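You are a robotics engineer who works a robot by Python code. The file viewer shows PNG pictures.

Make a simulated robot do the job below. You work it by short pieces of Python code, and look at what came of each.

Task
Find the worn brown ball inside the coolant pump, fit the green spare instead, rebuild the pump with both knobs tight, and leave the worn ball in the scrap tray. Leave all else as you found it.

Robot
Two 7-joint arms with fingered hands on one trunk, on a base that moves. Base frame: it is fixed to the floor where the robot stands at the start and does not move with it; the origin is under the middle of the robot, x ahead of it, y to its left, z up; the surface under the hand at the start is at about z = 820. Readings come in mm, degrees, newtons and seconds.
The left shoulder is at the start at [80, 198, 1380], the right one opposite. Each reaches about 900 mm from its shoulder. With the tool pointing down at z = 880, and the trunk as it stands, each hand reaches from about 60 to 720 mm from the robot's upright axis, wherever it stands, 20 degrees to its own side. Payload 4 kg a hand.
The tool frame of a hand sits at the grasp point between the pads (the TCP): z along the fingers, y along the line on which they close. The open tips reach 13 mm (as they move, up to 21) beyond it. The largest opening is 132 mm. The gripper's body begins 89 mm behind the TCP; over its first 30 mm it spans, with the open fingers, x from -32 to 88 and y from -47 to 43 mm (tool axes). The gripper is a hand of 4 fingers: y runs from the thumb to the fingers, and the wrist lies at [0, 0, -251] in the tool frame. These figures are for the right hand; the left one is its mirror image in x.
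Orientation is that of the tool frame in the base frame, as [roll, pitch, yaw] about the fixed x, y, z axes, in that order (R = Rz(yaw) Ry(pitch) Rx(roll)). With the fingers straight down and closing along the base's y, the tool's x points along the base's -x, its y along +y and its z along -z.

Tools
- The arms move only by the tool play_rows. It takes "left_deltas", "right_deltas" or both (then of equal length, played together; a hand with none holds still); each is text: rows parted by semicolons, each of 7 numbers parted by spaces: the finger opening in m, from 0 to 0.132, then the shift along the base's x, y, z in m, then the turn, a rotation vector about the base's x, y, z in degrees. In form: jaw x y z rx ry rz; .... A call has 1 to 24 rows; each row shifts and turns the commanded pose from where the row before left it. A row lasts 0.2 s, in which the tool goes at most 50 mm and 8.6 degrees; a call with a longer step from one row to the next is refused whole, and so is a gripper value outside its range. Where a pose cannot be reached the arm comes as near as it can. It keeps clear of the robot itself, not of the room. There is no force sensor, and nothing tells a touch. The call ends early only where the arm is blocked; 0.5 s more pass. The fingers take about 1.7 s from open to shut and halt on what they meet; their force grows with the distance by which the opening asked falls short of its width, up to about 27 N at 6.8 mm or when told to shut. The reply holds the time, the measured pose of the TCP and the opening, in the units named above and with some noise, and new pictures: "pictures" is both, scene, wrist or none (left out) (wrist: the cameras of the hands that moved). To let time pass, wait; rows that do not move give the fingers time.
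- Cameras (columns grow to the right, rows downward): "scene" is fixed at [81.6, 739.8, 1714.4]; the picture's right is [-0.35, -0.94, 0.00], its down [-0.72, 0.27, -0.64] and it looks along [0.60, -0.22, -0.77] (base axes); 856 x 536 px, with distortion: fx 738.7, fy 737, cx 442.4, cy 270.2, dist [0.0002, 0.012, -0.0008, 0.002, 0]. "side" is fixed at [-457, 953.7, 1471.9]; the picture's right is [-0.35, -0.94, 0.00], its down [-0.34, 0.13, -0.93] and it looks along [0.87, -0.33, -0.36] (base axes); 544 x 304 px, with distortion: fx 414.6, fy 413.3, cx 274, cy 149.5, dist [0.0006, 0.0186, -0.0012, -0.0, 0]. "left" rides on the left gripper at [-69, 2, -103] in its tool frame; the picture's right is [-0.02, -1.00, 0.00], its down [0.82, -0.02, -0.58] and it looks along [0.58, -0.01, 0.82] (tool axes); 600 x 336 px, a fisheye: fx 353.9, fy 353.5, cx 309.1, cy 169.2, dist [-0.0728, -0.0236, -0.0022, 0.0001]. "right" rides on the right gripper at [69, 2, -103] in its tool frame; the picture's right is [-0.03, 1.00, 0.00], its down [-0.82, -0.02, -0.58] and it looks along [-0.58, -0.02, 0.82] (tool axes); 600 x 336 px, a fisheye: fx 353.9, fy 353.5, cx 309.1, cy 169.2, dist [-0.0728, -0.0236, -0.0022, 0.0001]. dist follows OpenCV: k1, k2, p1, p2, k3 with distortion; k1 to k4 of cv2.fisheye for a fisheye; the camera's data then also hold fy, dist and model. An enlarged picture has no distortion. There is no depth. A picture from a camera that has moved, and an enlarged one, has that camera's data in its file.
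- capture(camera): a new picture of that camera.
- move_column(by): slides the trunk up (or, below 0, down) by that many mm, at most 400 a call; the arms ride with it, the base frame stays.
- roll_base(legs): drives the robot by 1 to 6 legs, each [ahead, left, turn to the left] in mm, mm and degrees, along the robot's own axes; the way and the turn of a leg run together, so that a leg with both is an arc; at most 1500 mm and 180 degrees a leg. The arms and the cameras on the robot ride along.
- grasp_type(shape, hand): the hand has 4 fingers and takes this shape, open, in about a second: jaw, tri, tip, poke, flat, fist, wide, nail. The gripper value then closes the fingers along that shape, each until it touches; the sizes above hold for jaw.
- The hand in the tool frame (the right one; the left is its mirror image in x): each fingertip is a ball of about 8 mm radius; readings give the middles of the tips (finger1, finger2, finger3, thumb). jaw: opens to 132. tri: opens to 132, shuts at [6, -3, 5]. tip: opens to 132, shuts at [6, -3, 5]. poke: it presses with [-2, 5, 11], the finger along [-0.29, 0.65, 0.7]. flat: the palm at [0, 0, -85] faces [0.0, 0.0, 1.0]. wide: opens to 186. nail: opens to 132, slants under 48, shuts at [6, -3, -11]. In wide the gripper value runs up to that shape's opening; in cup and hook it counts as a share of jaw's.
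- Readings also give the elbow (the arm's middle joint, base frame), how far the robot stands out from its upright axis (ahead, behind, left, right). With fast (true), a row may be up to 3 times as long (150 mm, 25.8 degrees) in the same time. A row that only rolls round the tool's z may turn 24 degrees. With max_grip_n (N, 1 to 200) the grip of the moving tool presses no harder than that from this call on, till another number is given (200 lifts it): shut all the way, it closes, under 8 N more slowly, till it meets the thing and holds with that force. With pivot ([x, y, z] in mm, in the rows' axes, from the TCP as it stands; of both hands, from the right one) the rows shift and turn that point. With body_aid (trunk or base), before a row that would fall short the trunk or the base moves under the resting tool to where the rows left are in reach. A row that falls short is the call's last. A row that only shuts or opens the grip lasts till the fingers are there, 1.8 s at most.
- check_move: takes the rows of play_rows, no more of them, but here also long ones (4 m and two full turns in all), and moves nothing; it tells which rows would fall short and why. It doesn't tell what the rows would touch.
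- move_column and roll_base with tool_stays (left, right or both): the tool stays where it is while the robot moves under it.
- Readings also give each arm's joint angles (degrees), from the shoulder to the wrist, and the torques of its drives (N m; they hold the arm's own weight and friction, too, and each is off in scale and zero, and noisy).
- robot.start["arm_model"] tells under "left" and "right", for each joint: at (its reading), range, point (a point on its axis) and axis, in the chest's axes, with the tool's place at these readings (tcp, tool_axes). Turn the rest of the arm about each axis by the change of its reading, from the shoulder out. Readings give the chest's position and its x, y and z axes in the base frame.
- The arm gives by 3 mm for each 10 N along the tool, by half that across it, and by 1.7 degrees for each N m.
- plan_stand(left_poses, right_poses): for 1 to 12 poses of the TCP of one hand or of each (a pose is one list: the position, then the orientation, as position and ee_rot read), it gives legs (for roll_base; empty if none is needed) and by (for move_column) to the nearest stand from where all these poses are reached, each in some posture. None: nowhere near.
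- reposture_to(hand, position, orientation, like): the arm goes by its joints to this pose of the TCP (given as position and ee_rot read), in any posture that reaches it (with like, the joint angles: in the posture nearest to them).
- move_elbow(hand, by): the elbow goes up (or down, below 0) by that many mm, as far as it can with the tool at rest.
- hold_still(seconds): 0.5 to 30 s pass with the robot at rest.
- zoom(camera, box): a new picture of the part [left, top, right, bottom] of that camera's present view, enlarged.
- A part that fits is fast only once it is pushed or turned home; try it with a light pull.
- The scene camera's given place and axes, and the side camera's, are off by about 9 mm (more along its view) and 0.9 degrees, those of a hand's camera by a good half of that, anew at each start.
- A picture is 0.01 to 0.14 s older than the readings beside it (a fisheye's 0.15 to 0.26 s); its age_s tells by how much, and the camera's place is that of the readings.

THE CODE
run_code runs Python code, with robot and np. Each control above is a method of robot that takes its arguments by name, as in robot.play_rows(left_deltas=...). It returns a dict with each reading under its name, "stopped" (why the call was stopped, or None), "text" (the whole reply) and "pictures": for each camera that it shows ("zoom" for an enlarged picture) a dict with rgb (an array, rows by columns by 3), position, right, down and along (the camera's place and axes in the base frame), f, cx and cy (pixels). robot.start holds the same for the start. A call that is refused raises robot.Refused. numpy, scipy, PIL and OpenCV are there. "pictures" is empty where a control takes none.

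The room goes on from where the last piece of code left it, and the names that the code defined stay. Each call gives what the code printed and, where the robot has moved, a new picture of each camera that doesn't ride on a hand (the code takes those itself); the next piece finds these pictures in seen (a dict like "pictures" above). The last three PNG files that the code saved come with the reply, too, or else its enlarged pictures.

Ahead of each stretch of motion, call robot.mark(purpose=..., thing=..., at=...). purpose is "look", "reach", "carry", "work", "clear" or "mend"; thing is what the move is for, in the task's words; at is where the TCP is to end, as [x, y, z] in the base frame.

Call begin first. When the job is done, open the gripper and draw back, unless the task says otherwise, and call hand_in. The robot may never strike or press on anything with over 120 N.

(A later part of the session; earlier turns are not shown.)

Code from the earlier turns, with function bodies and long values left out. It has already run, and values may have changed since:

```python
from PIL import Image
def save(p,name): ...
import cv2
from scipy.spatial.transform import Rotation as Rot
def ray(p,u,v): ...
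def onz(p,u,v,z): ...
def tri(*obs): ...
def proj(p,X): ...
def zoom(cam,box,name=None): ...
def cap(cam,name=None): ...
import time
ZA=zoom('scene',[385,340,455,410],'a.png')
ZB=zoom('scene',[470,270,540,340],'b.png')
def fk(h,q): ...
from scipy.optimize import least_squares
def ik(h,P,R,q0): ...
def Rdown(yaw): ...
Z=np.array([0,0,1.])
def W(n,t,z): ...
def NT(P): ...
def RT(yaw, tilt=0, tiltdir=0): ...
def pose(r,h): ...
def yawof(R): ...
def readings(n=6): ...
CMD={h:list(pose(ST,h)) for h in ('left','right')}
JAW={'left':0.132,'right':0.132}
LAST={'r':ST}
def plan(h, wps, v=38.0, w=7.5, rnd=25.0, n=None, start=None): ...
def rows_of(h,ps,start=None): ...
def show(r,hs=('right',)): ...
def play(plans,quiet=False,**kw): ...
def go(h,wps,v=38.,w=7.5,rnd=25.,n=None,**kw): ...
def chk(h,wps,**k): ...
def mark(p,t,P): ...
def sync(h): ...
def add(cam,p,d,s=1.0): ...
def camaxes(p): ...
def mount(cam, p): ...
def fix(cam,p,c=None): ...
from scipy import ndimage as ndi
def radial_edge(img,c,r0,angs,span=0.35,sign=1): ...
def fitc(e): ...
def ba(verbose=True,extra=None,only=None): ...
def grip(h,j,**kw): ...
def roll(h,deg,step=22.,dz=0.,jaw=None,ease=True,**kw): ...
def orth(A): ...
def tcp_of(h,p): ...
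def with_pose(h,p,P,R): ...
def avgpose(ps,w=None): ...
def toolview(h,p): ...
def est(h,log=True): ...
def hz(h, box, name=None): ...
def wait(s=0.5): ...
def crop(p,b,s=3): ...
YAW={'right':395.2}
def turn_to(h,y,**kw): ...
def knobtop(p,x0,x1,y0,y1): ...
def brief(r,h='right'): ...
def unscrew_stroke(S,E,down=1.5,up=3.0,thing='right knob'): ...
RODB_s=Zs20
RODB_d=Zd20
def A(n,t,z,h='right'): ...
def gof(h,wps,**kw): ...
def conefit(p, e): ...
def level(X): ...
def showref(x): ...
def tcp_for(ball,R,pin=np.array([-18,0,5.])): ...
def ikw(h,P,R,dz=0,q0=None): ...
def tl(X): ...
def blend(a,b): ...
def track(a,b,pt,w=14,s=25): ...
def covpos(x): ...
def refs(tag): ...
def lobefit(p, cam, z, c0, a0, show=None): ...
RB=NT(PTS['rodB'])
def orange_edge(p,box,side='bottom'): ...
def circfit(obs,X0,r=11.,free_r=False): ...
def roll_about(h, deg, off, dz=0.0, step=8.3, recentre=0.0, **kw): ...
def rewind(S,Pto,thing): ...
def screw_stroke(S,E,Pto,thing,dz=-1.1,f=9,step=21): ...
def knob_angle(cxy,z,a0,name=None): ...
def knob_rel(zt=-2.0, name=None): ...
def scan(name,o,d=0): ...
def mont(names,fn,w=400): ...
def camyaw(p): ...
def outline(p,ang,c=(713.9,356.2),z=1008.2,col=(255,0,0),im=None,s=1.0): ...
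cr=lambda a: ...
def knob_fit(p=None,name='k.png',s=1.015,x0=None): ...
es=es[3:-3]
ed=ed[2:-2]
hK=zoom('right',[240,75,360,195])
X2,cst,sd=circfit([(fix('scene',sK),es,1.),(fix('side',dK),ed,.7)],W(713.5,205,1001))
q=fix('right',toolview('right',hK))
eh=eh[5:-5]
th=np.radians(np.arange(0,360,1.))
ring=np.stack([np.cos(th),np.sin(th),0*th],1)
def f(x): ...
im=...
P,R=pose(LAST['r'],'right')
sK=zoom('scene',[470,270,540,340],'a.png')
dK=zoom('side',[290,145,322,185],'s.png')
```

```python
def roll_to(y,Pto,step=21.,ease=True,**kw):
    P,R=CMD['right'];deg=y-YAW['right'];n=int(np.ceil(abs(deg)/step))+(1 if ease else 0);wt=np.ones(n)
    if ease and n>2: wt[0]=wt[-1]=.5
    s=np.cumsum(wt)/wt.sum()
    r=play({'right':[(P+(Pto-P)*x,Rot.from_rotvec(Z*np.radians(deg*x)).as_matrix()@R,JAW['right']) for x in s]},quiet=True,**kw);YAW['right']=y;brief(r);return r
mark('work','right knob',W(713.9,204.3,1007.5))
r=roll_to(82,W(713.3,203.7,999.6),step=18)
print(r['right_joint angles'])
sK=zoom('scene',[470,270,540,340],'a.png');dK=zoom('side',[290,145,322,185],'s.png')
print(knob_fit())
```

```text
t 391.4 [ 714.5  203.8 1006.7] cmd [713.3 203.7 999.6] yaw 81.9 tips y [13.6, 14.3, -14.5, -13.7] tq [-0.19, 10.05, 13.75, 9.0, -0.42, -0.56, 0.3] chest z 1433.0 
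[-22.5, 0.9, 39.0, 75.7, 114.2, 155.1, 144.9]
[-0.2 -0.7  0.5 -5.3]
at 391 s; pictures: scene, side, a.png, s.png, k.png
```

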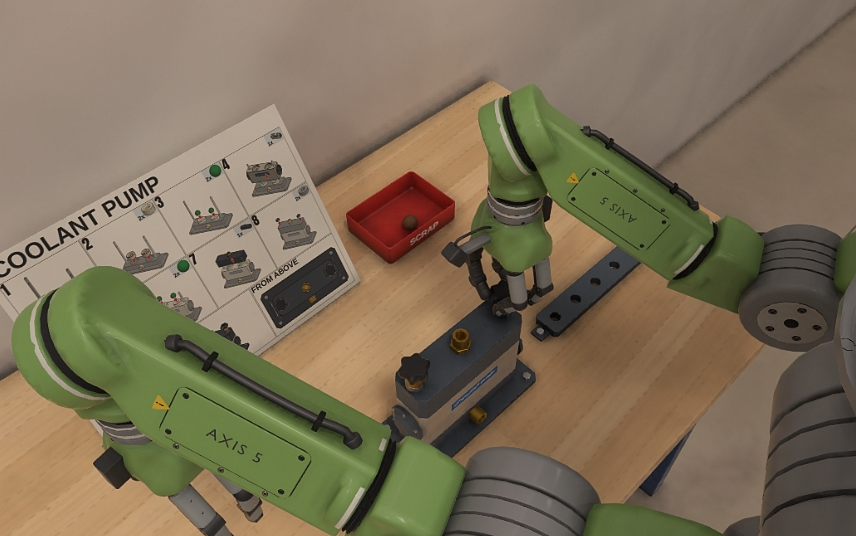

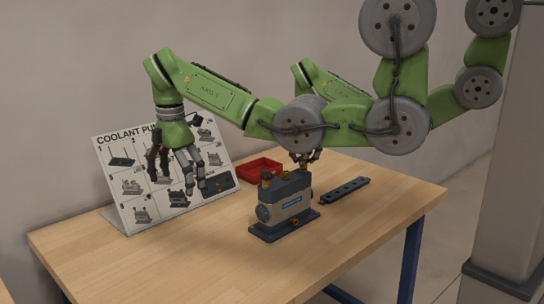

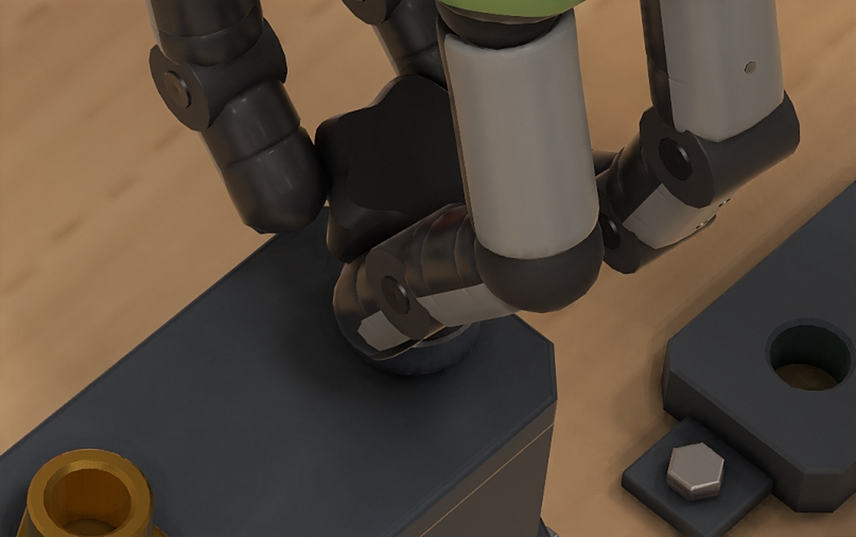

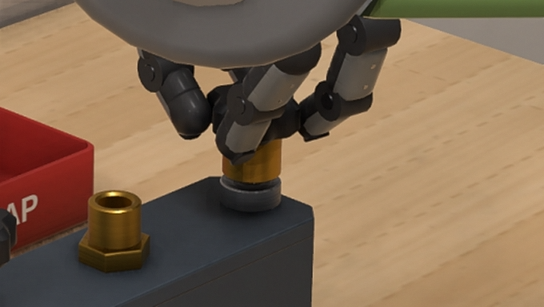

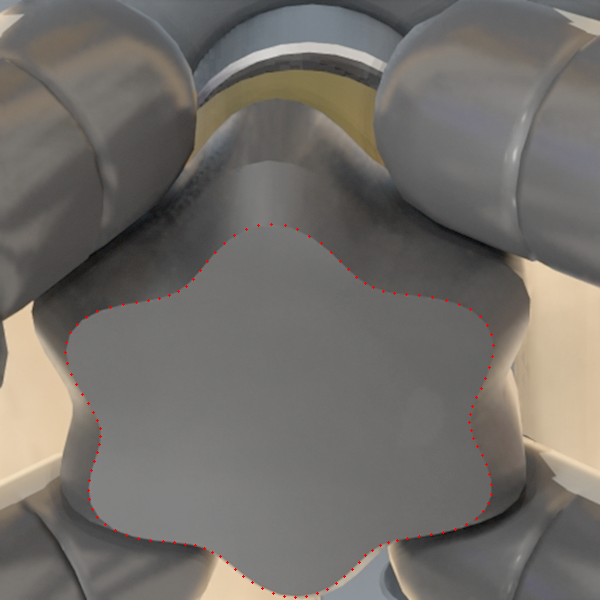

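```python
for zc in (1001.0,1000.0):
    screw_stroke(382,82,W(713.3,203.8,zc),'right knob',dz=-1.0,f=9)
    print(knob_fit())
sK=zoom('scene',[470,270,540,340],'a.png');dK=zoom('side',[290,145,322,185],'s.png')
```

```text
t 397.1 [ 714.3  203.9 1007.4] cmd [ 713.3  203.8 1001. ] yaw 22.3 tips y [27.7, 28.0, -28.4, -28.0] tq [-0.45, 8.32, 15.49, 8.77, 0.14, -0.07, 0.2] chest z 1431.5 
  t 398.4 [ 714.3  205.3 1007.4] cmd [ 713.3  203.8 1001. ] yaw 22.1 tips y [15.0, 18.0, -19.5, -13.9] tq [-0.31, 7.95, 15.13, 9.3, -0.41, -0.26, 0.31] chest z 1431.5 
  t 402.2 [ 714.6  205.5 1006.2] cmd [ 713.3  203.8 1000. ] yaw 81.7 tips y [12.8, 15.9, -16.6, -9.4] tq [0.25, 10.42, 14.07, 9.09, -0.49, -0.38, 0.21] chest z 1433.4 
[-0.9 -0.2 -1.2 -5. ]
  t 406.8 [ 714.2  203.4 1006.3] cmd [ 713.3  203.8 1000. ] yaw 22.2 tips y [27.9, 28.1, -27.7, -28.2] tq [-0.56, 8.5, 14.7, 8.73, 0.18, -0.06, 0.29] chest z 1431.6 
  t 408.3 [ 713.6  203.6 1005.8] cmd [ 713.3  203.8 1000. ] yaw 22.1 tips y [13.9, 16.1, -15.1, -15.1] tq [-1.02, 8.43, 15.52, 9.72, 0.22, 0.05, 0.24] chest z 1431.6 
  t 412.0 [ 713.3  205.8 1004.6] cmd [713.3 203.8 999. ] yaw 82.1 tips y [12.7, 14.7, -15.6, -13.3] tq [-0.32, 10.05, 13.01, 8.73, -0.22, -0.04, 0.32] chest z 1432.9 
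[-0.3 -0.7  0.1 -4.9]
at 412 s; pictures: scene, side, k.png, a.png, s.png
```

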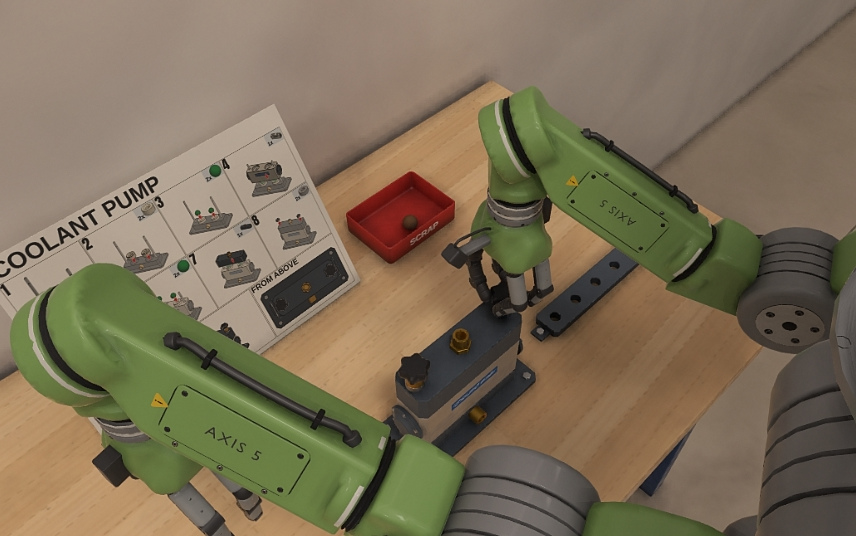

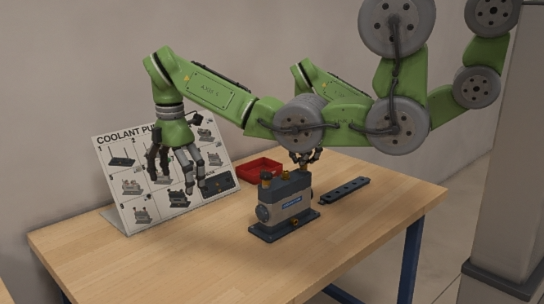

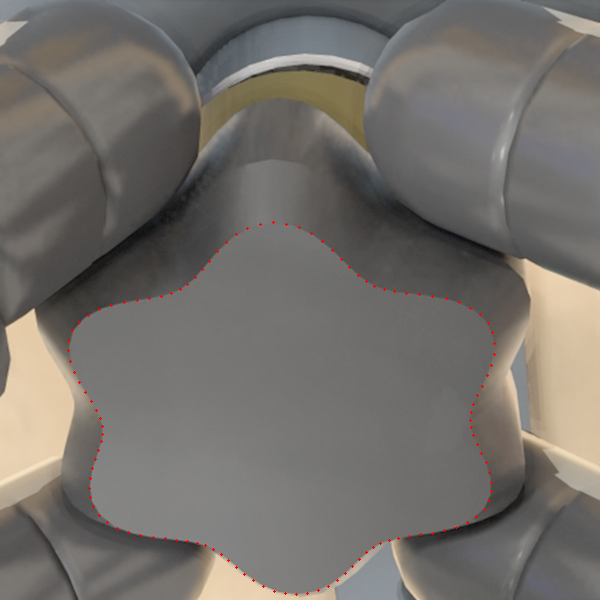

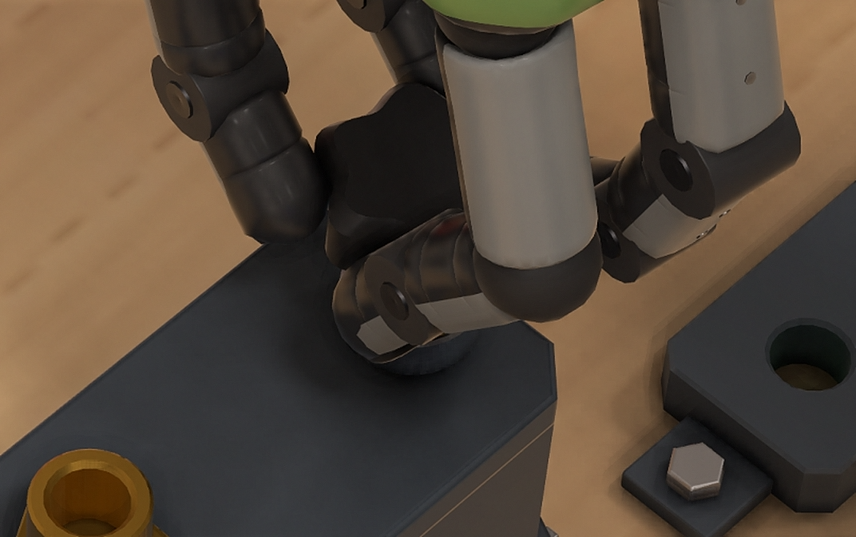

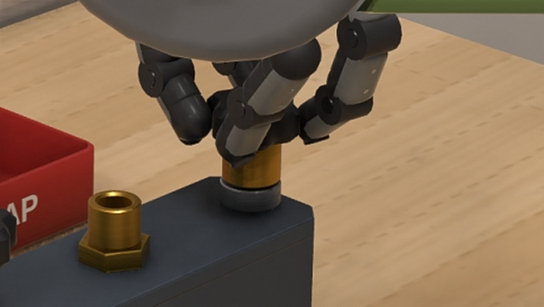

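```python
np.set_printoptions(precision=2)
oB=lobefit(ZB,'scene',1008.2,(713.9,204.3),1,'f0.png');print(oB)
def zfit(p,o,a0,keep=lambda u:np.ones(len(u),bool),name='f1.png'):
    from scipy.optimize import minimize
    q=fix('scene',p);g=ndi.gaussian_filter(p['rgb'].astype(float).mean(2),1.2)
    G=np.hypot(ndi.sobel(g,0),ndi.sobel(g,1));G=np.minimum(G,np.percentile(G,90));G=ndi.gaussian_filter(G,1.5)
    th=np.radians(np.arange(0,360,3.))
    def pts(x):
        r=(14.3+1.6*np.cos(6*(th-np.radians(x[1]))))*o[3]
        return proj(q,np.array([W(o[0]+a*np.cos(t),o[1]+a*np.sin(t),1008.2+x[0]) for a,t in zip(r,th)]))
    m=keep(pts([1,a0]))
    def cost(x):
        u=pts(x)[m];return -ndi.map_coordinates(G,[u[:,1],u[:,0]],order=1).mean()
    st=sorted(([z,a] for z in np.arange(-1,4,.4) for a in a0+np.arange(-12,13,3.)),key=cost)[:3]
    b=min((minimize(cost,x,method='Nelder-Mead',options={'initial_simplex':np.array(x)+np.array([[0,0],[.3,0],[0,2]]),'xatol':.005,'fatol':.001}) for x in st),key=lambda s:s.fun)
    im=np.clip((p['rgb']/255.)**.6*255,0,255).astype(np.uint8).copy()
    for u,v in pts(b.x)[m]: cv2.circle(im,(int(round(u)),int(round(v))),1,(255,0,0),-1)
    Image.fromarray(im).save(name);return b.x
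print(zfit(ZB,oB,1,lambda u:u[:,0]<445))
print(zfit(sK,oB,22,lambda u:u[:,0]<445))
```

```text
[714.3  203.64   0.58   1.02]
[-0.02  0.45]
[ 1.8  22.79]
at 412 s; pictures: f0.png, f1.png
```

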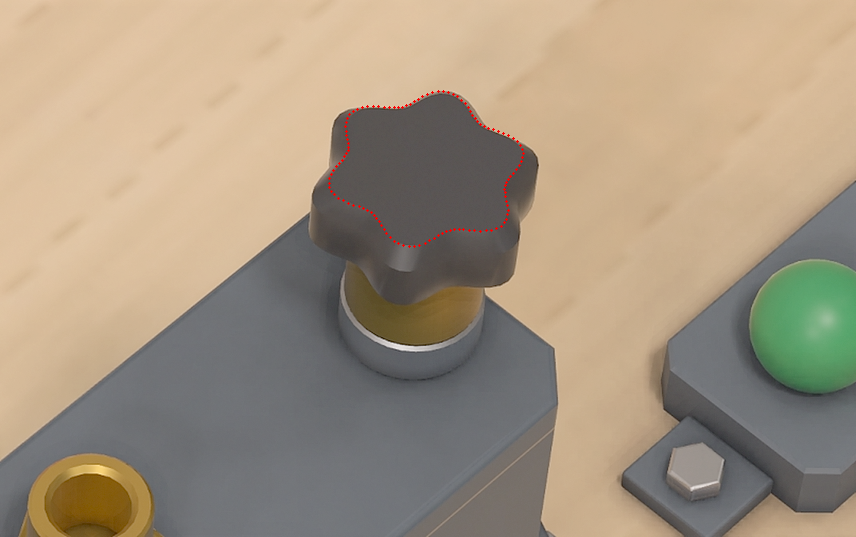

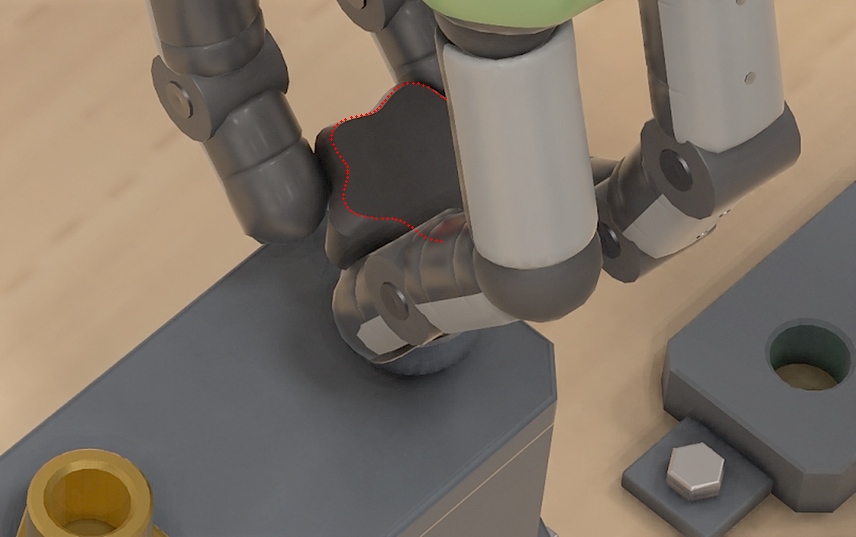

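```python
np.set_printoptions(precision=1)
screw_stroke(382,82,W(713.3,203.8,999.6),'right knob',dz=-1.0,f=9)
print(knob_fit())
sK=zoom('scene',[470,270,540,340],'a.png');print('height over first',np.round(zfit(sK,oB,22,lambda u:u[:,0]<445),2).tolist())
rewind(382,W(713.4,203.8,999.2),'right knob')
brief(grip('right',0.0,max_grip_n=12,quiet=True))
mark('work','right knob',W(713.9,204.3,1005))
r=roll_to(255,W(713.4,203.8,999.0),step=18)
print(knob_fit(),r['right_fingertips'])
```

```text
t 416.9 [ 713.8  204.1 1006.2] cmd [713.3 203.8 999.6] yaw 22.1 tips y [29.0, 29.1, -27.7, -28.0] tq [-0.81, 7.96, 14.99, 9.08, 0.06, 0.05, 0.28] chest z 1432.5 
  t 418.2 [ 713.9  203.9 1006. ] cmd [713.3 203.8 999.6] yaw 21.9 tips y [15.6, 17.4, -18.1, -18.2] tq [-0.85, 8.32, 15.08, 8.83, 0.1, 0.02, 0.25] chest z 1432.5 
  t 421.9 [ 713.8  203.8 1003.7] cmd [713.3 203.8 998.6] yaw 81.8 tips y [14.0, 14.0, -14.0, -13.8] tq [-1.34, 9.29, 11.75, 7.39, 0.19, -0.06, 0.27] chest z 1432.6 
[ 0.3 -0.4  1.4 -5.2]
height over first [1.08, 25.51]
  t 426.9 [ 714.7  203.4 1004.7] cmd [713.4 203.8 999.2] yaw 22.4 tips y [27.5, 29.0, -27.9, -28.2] tq [-0.42, 8.62, 14.46, 9.0, 0.14, 0.0, 0.27] chest z 1432.5 
  t 428.2 [ 714.2  205.8 1004.8] cmd [713.4 203.8 999.2] yaw 22.2 tips y [17.0, 19.9, -18.7, -14.0] tq [0.34, 8.07, 14.2, 8.16, -0.39, -0.22, 0.27] chest z 1432.6 
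  t 430.5 [ 714.4  202.4 1002.3] cmd [713.4 203.8 999. ] yaw 254.9 tips y [14.2, 15.7, -15.2, -9.0] tq [-1.93, 10.31, 15.88, 10.52, 0.48, 0.56, 0.26] chest z 1432.7 
[-0.7  0.6 -1.6 -5.9] [[18.3, 14.2, 3.9], [-18.8, 15.7, 4.6], [-18.1, -15.2, 3.8], [19.6, -9.0, 6.1]]
at 431 s; pictures: scene, side, a.png, f1.png, k.png
```

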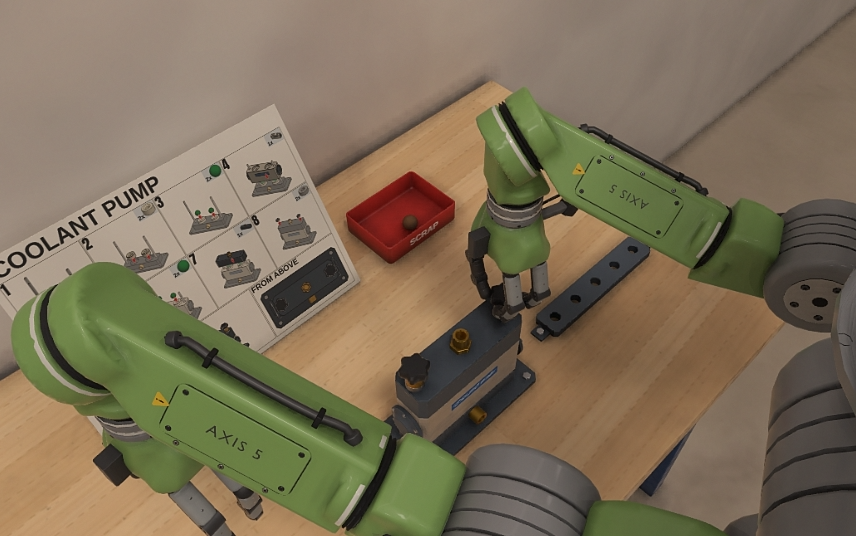

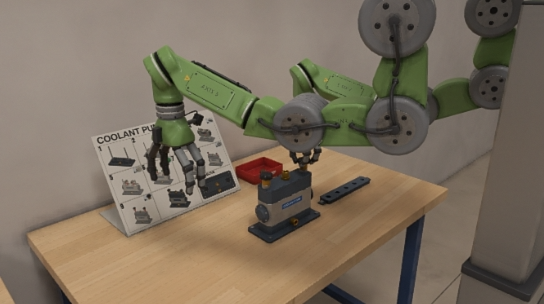

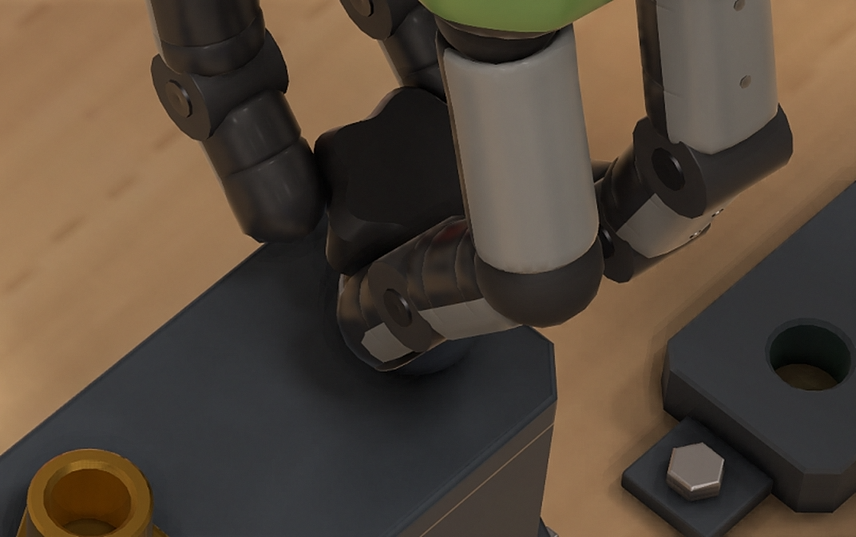

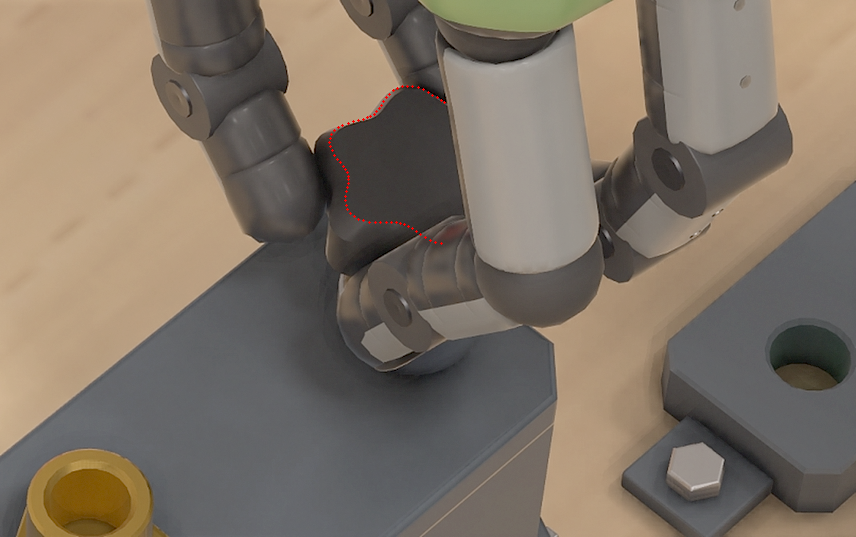

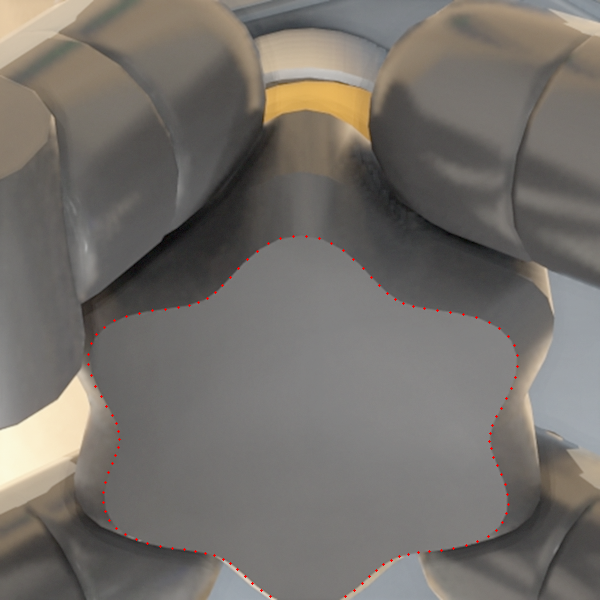

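```python
HB=[]
def stepB(y,z=1000.4,step=15):
    r=roll_to(y,W(713.4,203.8,z),step=step,ease=False)
    k=knob_rel(zt=-5.0,name='k.png')[0];ka=yawof(pose(r,'right')[1])+k[2];tq=r['right_joint torques'][6]
    print('   rel',k,'knob at %.1f'%ka,'net torque %.2f'%(tq-.25));HB.append((ka,tq));return r,k,tq
for y in [200,175,155,138,122]:
    r,k,tq=stepB(y)
    if tq>0.72 or abs(k[2])>7 or r['stopped']: break
sK=zoom('scene',[470,270,540,340],'a.png')
```

```text
t 431.8 [ 716.   208.6 1014.4] cmd [ 713.4  203.8 1000.4] yaw 200.3 tips y [13.9, 9.9, -0.8, 5.0] tq [3.38, -0.49, 2.05, -0.19, -1.65, -1.13, 0.37] chest z 1433.3 
   rel [ 0.1 -4.  20. ] knob at 220.3 net torque 0.12
at 432 s; pictures: scene, side, k.png, a.png
```

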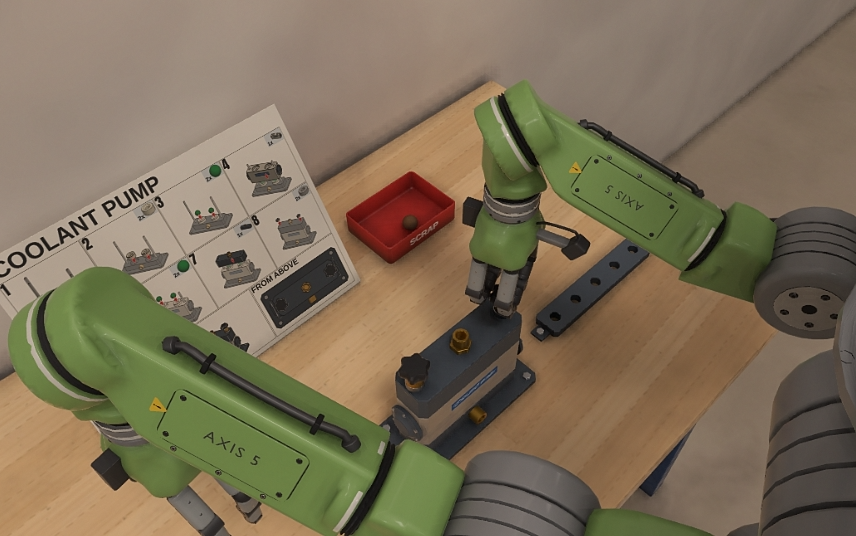

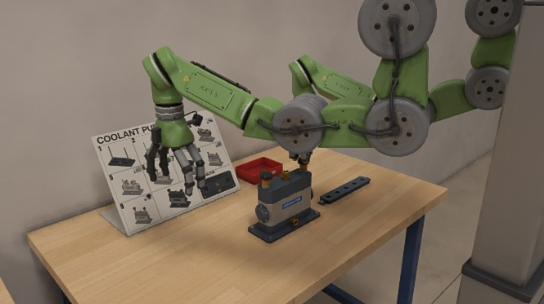

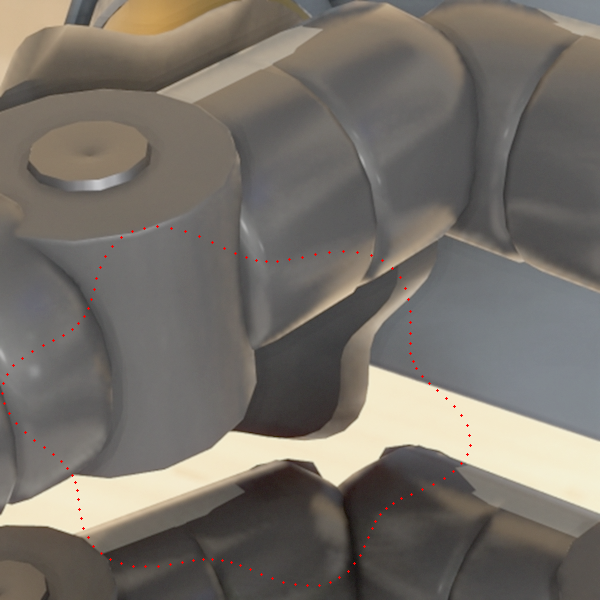

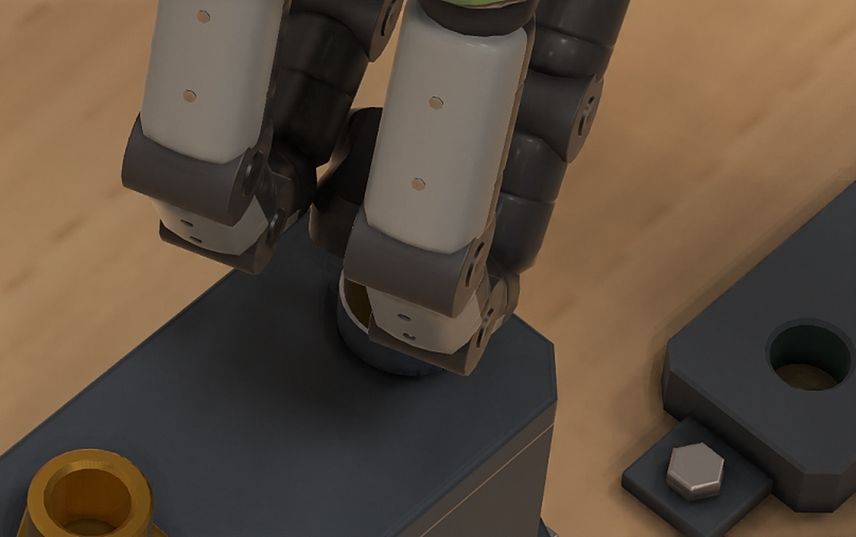

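```python
mark('mend','right knob',W(713.9,204.3,1014))
P,R=CMD['right'];P2=P+Z*8
r=play({'right':[(P2,R,0.0),(P2,R,0.042)]},quiet=True);brief(r)
time.sleep(.3)
print(knob_fit())
sK=zoom('scene',[470,270,540,340],'a.png');dK=zoom('side',[290,145,322,185],'s.png')
```

```text
t 433.0 [ 713.6  203.1 1011.6] cmd [ 713.4  203.8 1008.4] yaw 200.1 tips y [29.5, 28.7, -28.9, -28.6] tq [-1.13, 8.61, 14.1, 9.09, 0.14, -0.03, 0.29] chest z 1433.7 
[10.2  1.  26.9 -9.9]
at 433 s; pictures: scene, side, k.png, a.png, s.png
```

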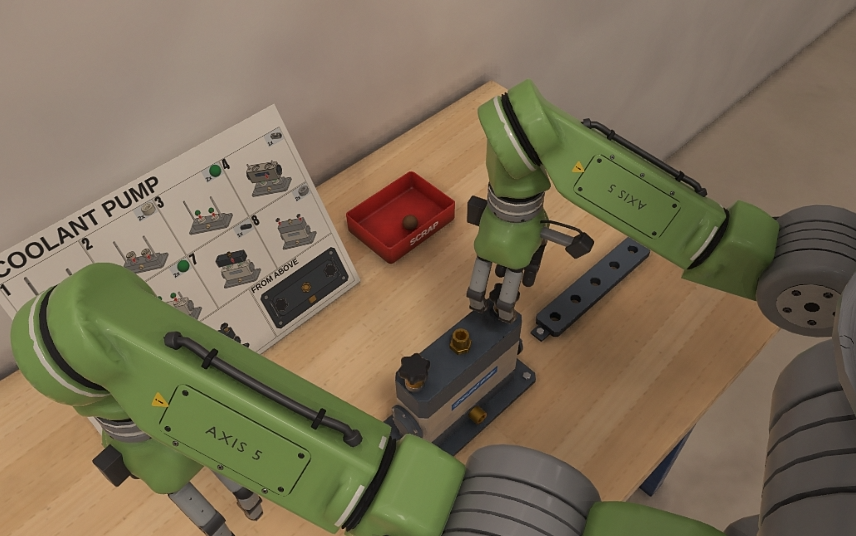

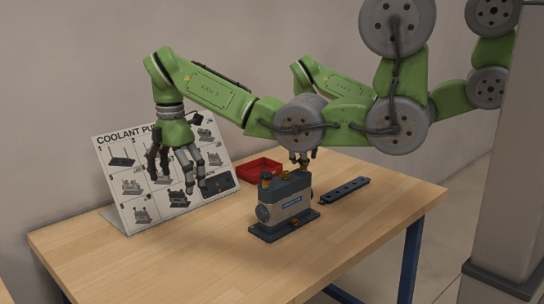

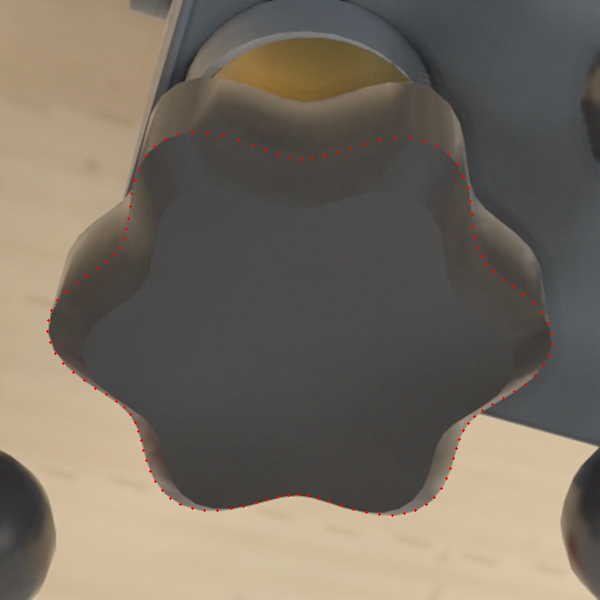

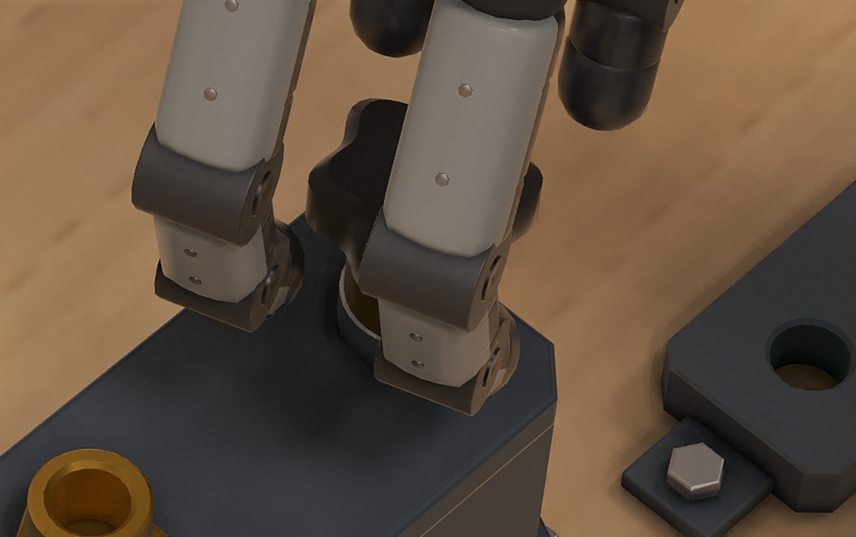

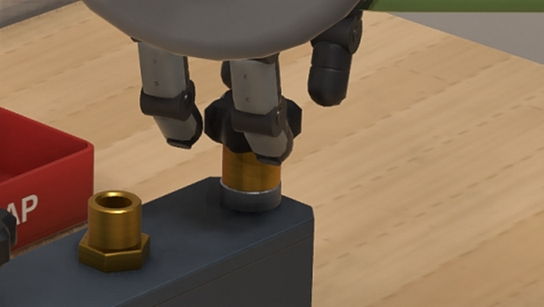

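```python
mark('mend','right knob',W(713.9,204.3,1004))
wp=[(W(713.5,204.2,1006),RT(265),0.040),(W(713.5,204.2,998.2),RT(287),0.040)]
r=go('right',wp,v=6,w=8.3,rnd=0,quiet=True);YAW['right']=287;brief(r)
time.sleep(.3);print(knob_rel(zt=-4)[0],knob_fit())
r=grip('right',0.007,max_grip_n=22,quiet=True);brief(r);print(r['right_fingertips'],r['right_opening'])
time.sleep(.3);print(knob_fit())
```

```text
t 435.9 [ 714.2  202.9 1003.3] cmd [713.5 204.2 998.2] yaw 287.0 tips y [28.1, 28.6, -28.6, -28.6] tq [-0.42, 7.95, 14.85, 9.27, 0.11, -0.07, 0.18] chest z 1433.7 
[0.9 0.4 3.5] [-0.   0.3  3.5 -2.8]
  t 437.2 [ 712.6  205.6 1003.6] cmd [713.5 204.2 998.2] yaw 287.0 tips y [13.6, -1.6, -8.8, -0.3] tq [2.61, 7.58, 12.96, 7.77, -1.43, -1.23, 0.1] chest z 1432.8 
[[17.8, 13.6, 5.2], [-17.8, -1.6, -1.1], [-17.4, -8.8, 2.8], [21.9, -0.3, -1.0]] 6.6
[-2.7  1.8 -9.5  0.5]
at 437 s; pictures: scene, side, k.png
```

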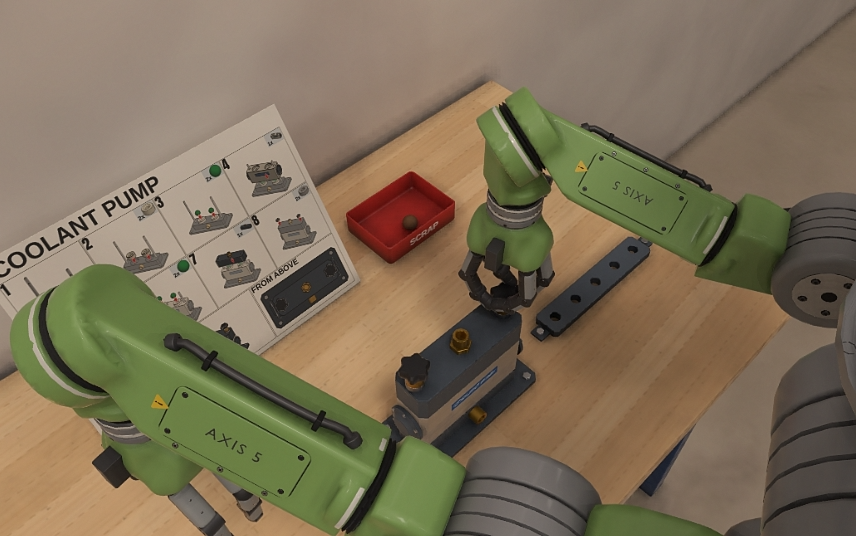

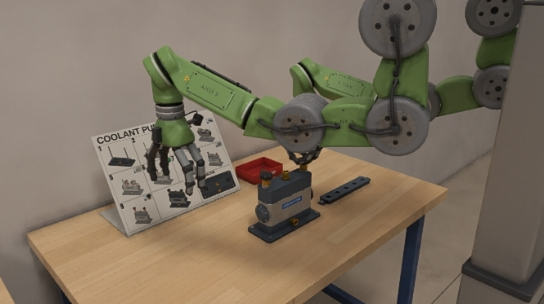

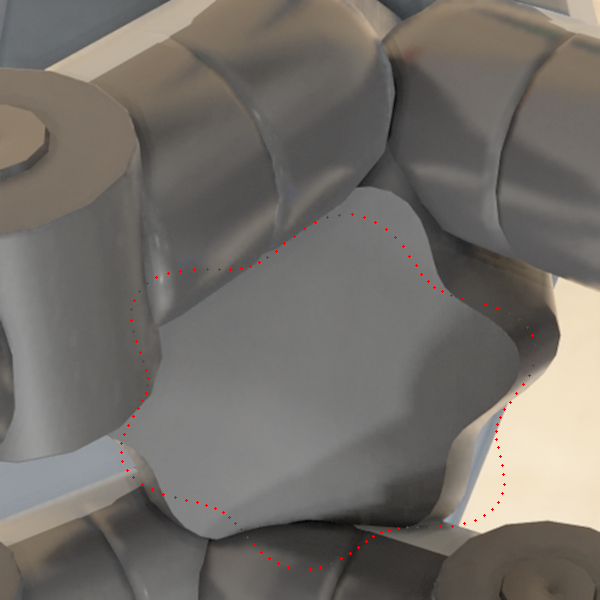

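```python
r=grip('right',0.040,quiet=True,max_grip_n=10);brief(r)
time.sleep(.3);print(knob_rel(zt=-3.5,name='k2.png')[0],knob_fit())
sK=zoom('scene',[470,270,540,340],'a.png')
```

```text
t 438.6 [ 713.7  205.5 1003.2] cmd [713.5 204.2 998.2] yaw 287.1 tips y [28.3, 29.3, -27.9, -28.5] tq [-0.6, 8.89, 14.69, 8.32, 0.03, 0.0, 0.22] chest z 1433.8 
[ -1.1  -0.1 -17.6] [ -0.4  -0.  -17.7  -4.3]
at 439 s; pictures: scene, side, k2.png, k.png, a.png
```

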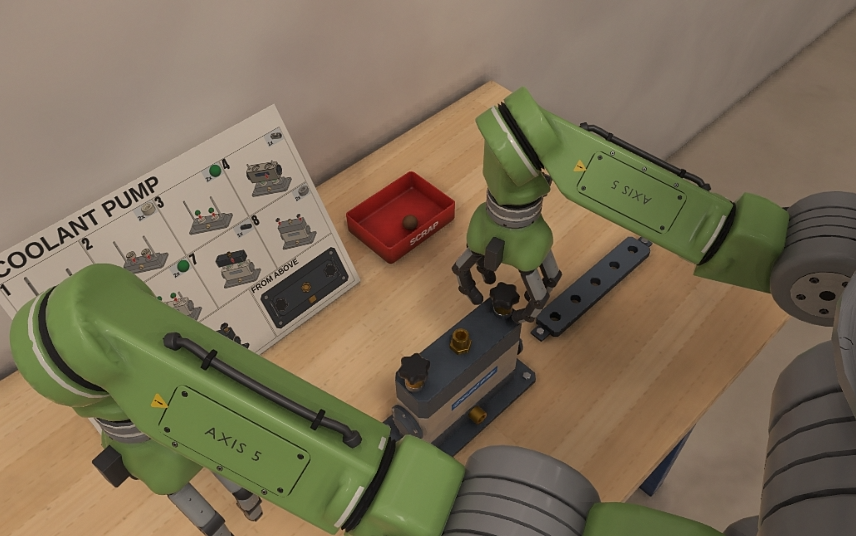

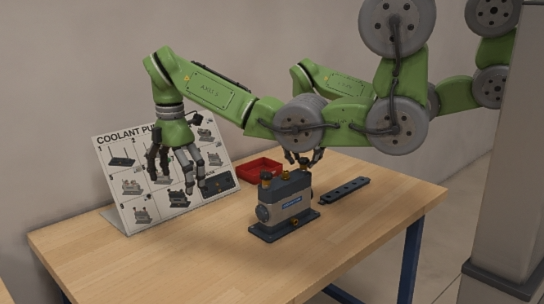

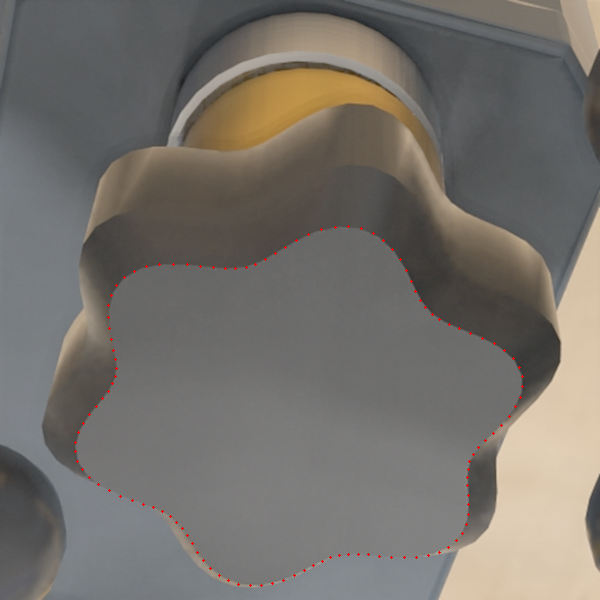

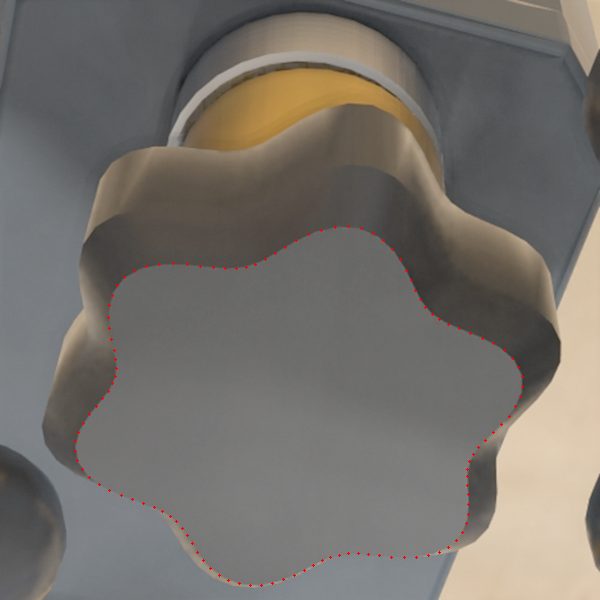

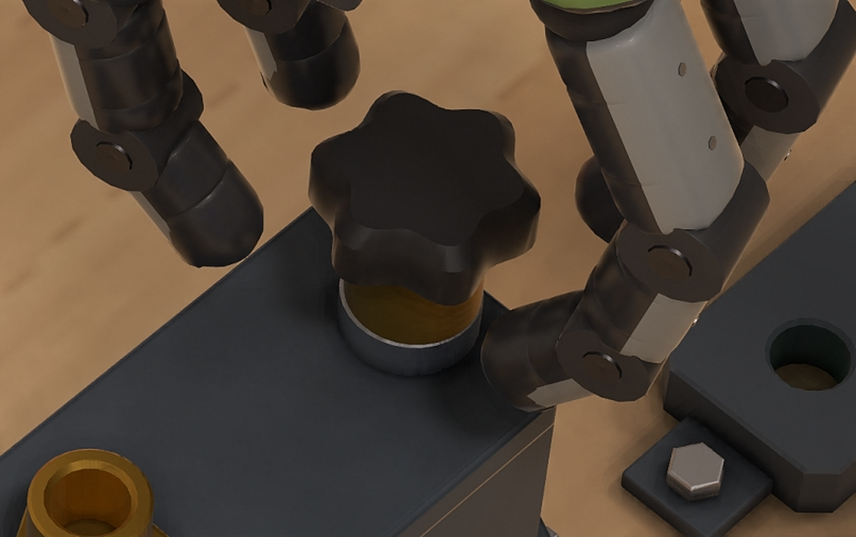

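```python
np.set_printoptions(precision=3)
print(zfit(sK,oB,30),zfit(ZB,oB,1,name='f0.png'))
print(lobefit(sK,'scene',1008.2,(714.3,203.6),30),oB)
oA=lobefit(ZA,'scene',1008.2,(713.9,356.2),0.7)
pA=zoom('scene',[385,340,455,410],'a.png')
print('A',zfit(pA,oA,7,name='f2.png'),zfit(ZA,oA,1,name='f0.png'))
np.set_printoptions(precision=1)
```

```text
[ 0.002 29.729] [-0.001  0.58 ]
[714.257 203.587  29.565   1.018] [714.302 203.635   0.578   1.022]
A [-0.221  7.027] [0.    0.664]
at 439 s; pictures: a.png, f2.png, f0.png
```

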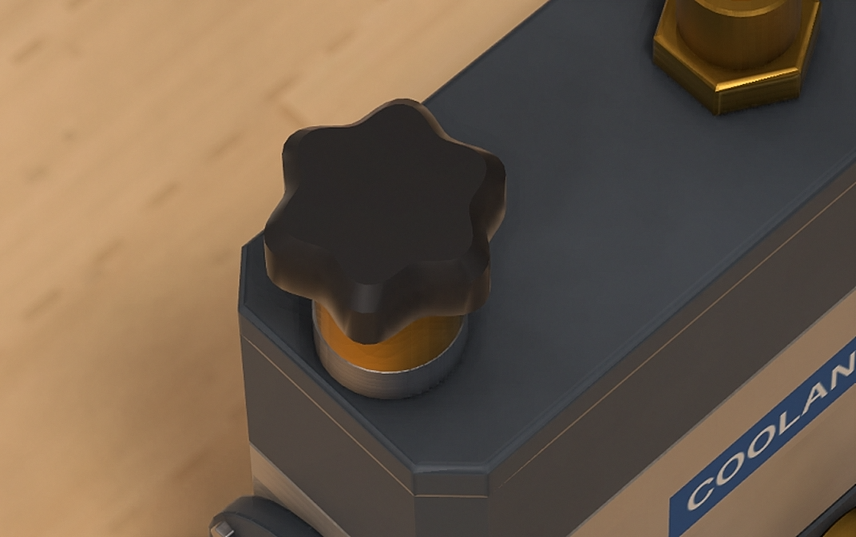

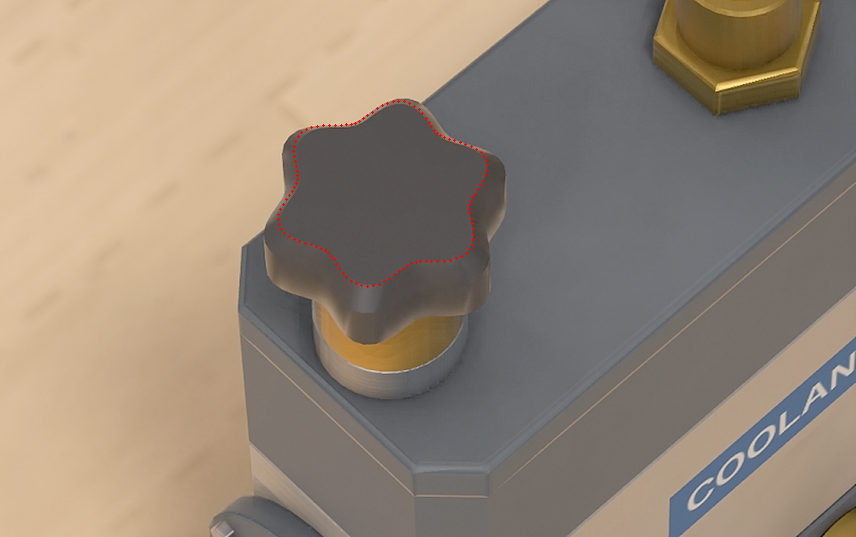

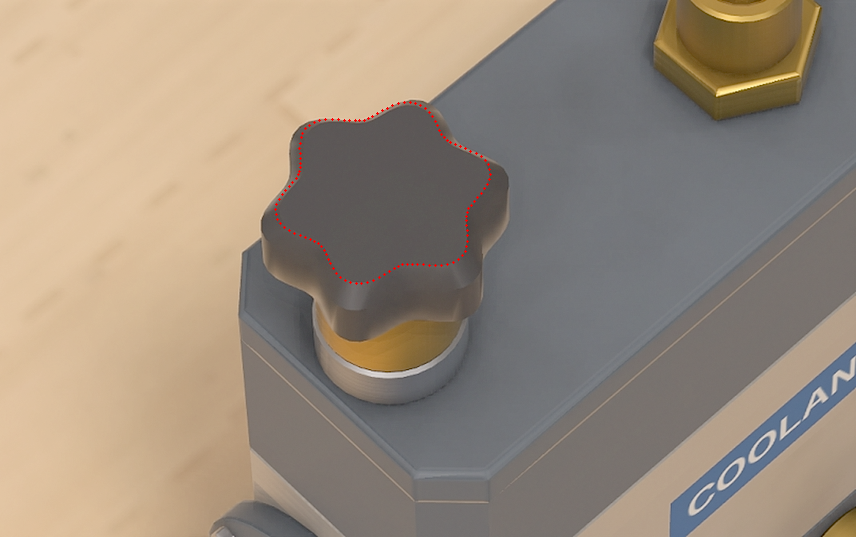

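```python
mark('reach','right knob',W(713.9,204.3,1003.5))
r=roll_to(269.4,W(713.6,204.2,998.4),step=18,ease=False)
r=grip('right',0.0,max_grip_n=12,quiet=True);brief(r)
time.sleep(.3);print(knob_fit(),r['right_fingertips'])
mark('work','right knob',W(713.9,204.3,1003.5))
def stepB(y,z=998.4,step=8):
    r=roll_to(y,W(713.6,204.2,z),step=step,ease=False);time.sleep(.25)
    k=knob_rel(zt=-4.5,name='k.png')[0];ka=yawof(pose(r,'right')[1])+k[2];tq=r['right_joint torques'][6]
    print('   rel',k,'knob at %.1f'%ka,'net torque %.2f'%(tq-.25),r['right_fingertips']);HB.append((ka,tq));return r,k,tq
r,k,tq=stepB(255)
```

```text
t 439.4 [ 713.7  205.  1002.8] cmd [713.6 204.2 998.4] yaw 269.2 tips y [28.3, 28.6, -27.9, -28.5] tq [-0.82, 9.15, 14.53, 9.17, 0.09, -0.02, 0.27] chest z 1433.8 
  t 440.7 [ 713.8  203.7 1003.1] cmd [713.6 204.2 998.4] yaw 269.3 tips y [15.7, 17.4, -17.9, -17.0] tq [-0.98, 8.7, 14.88, 8.9, 0.04, -0.23, 0.22] chest z 1432.2 
[-0.3  0.6  0.2 -4.5] [[18.9, 15.7, 5.9], [-18.1, 17.4, 5.6], [-17.9, -17.9, 5.7], [18.8, -17.0, 5.1]]
  t 441.6 [ 713.6  202.1 1003.5] cmd [713.6 204.2 998.4] yaw 255.4 tips y [10.8, 16.2, -17.3, -13.1] tq [-1.35, 10.77, 16.38, 10.46, 0.38, -0.5, 0.41] chest z 1433.1 
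   rel [-1.3 -0.8 11.9] knob at 267.3 net torque 0.16 [[17.8, 10.8, 6.2], [-17.8, 16.2, 4.5], [-18.2, -17.3, 5.1], [19.3, -13.1, 3.6]]
at 442 s; pictures: scene, side, k.png
```

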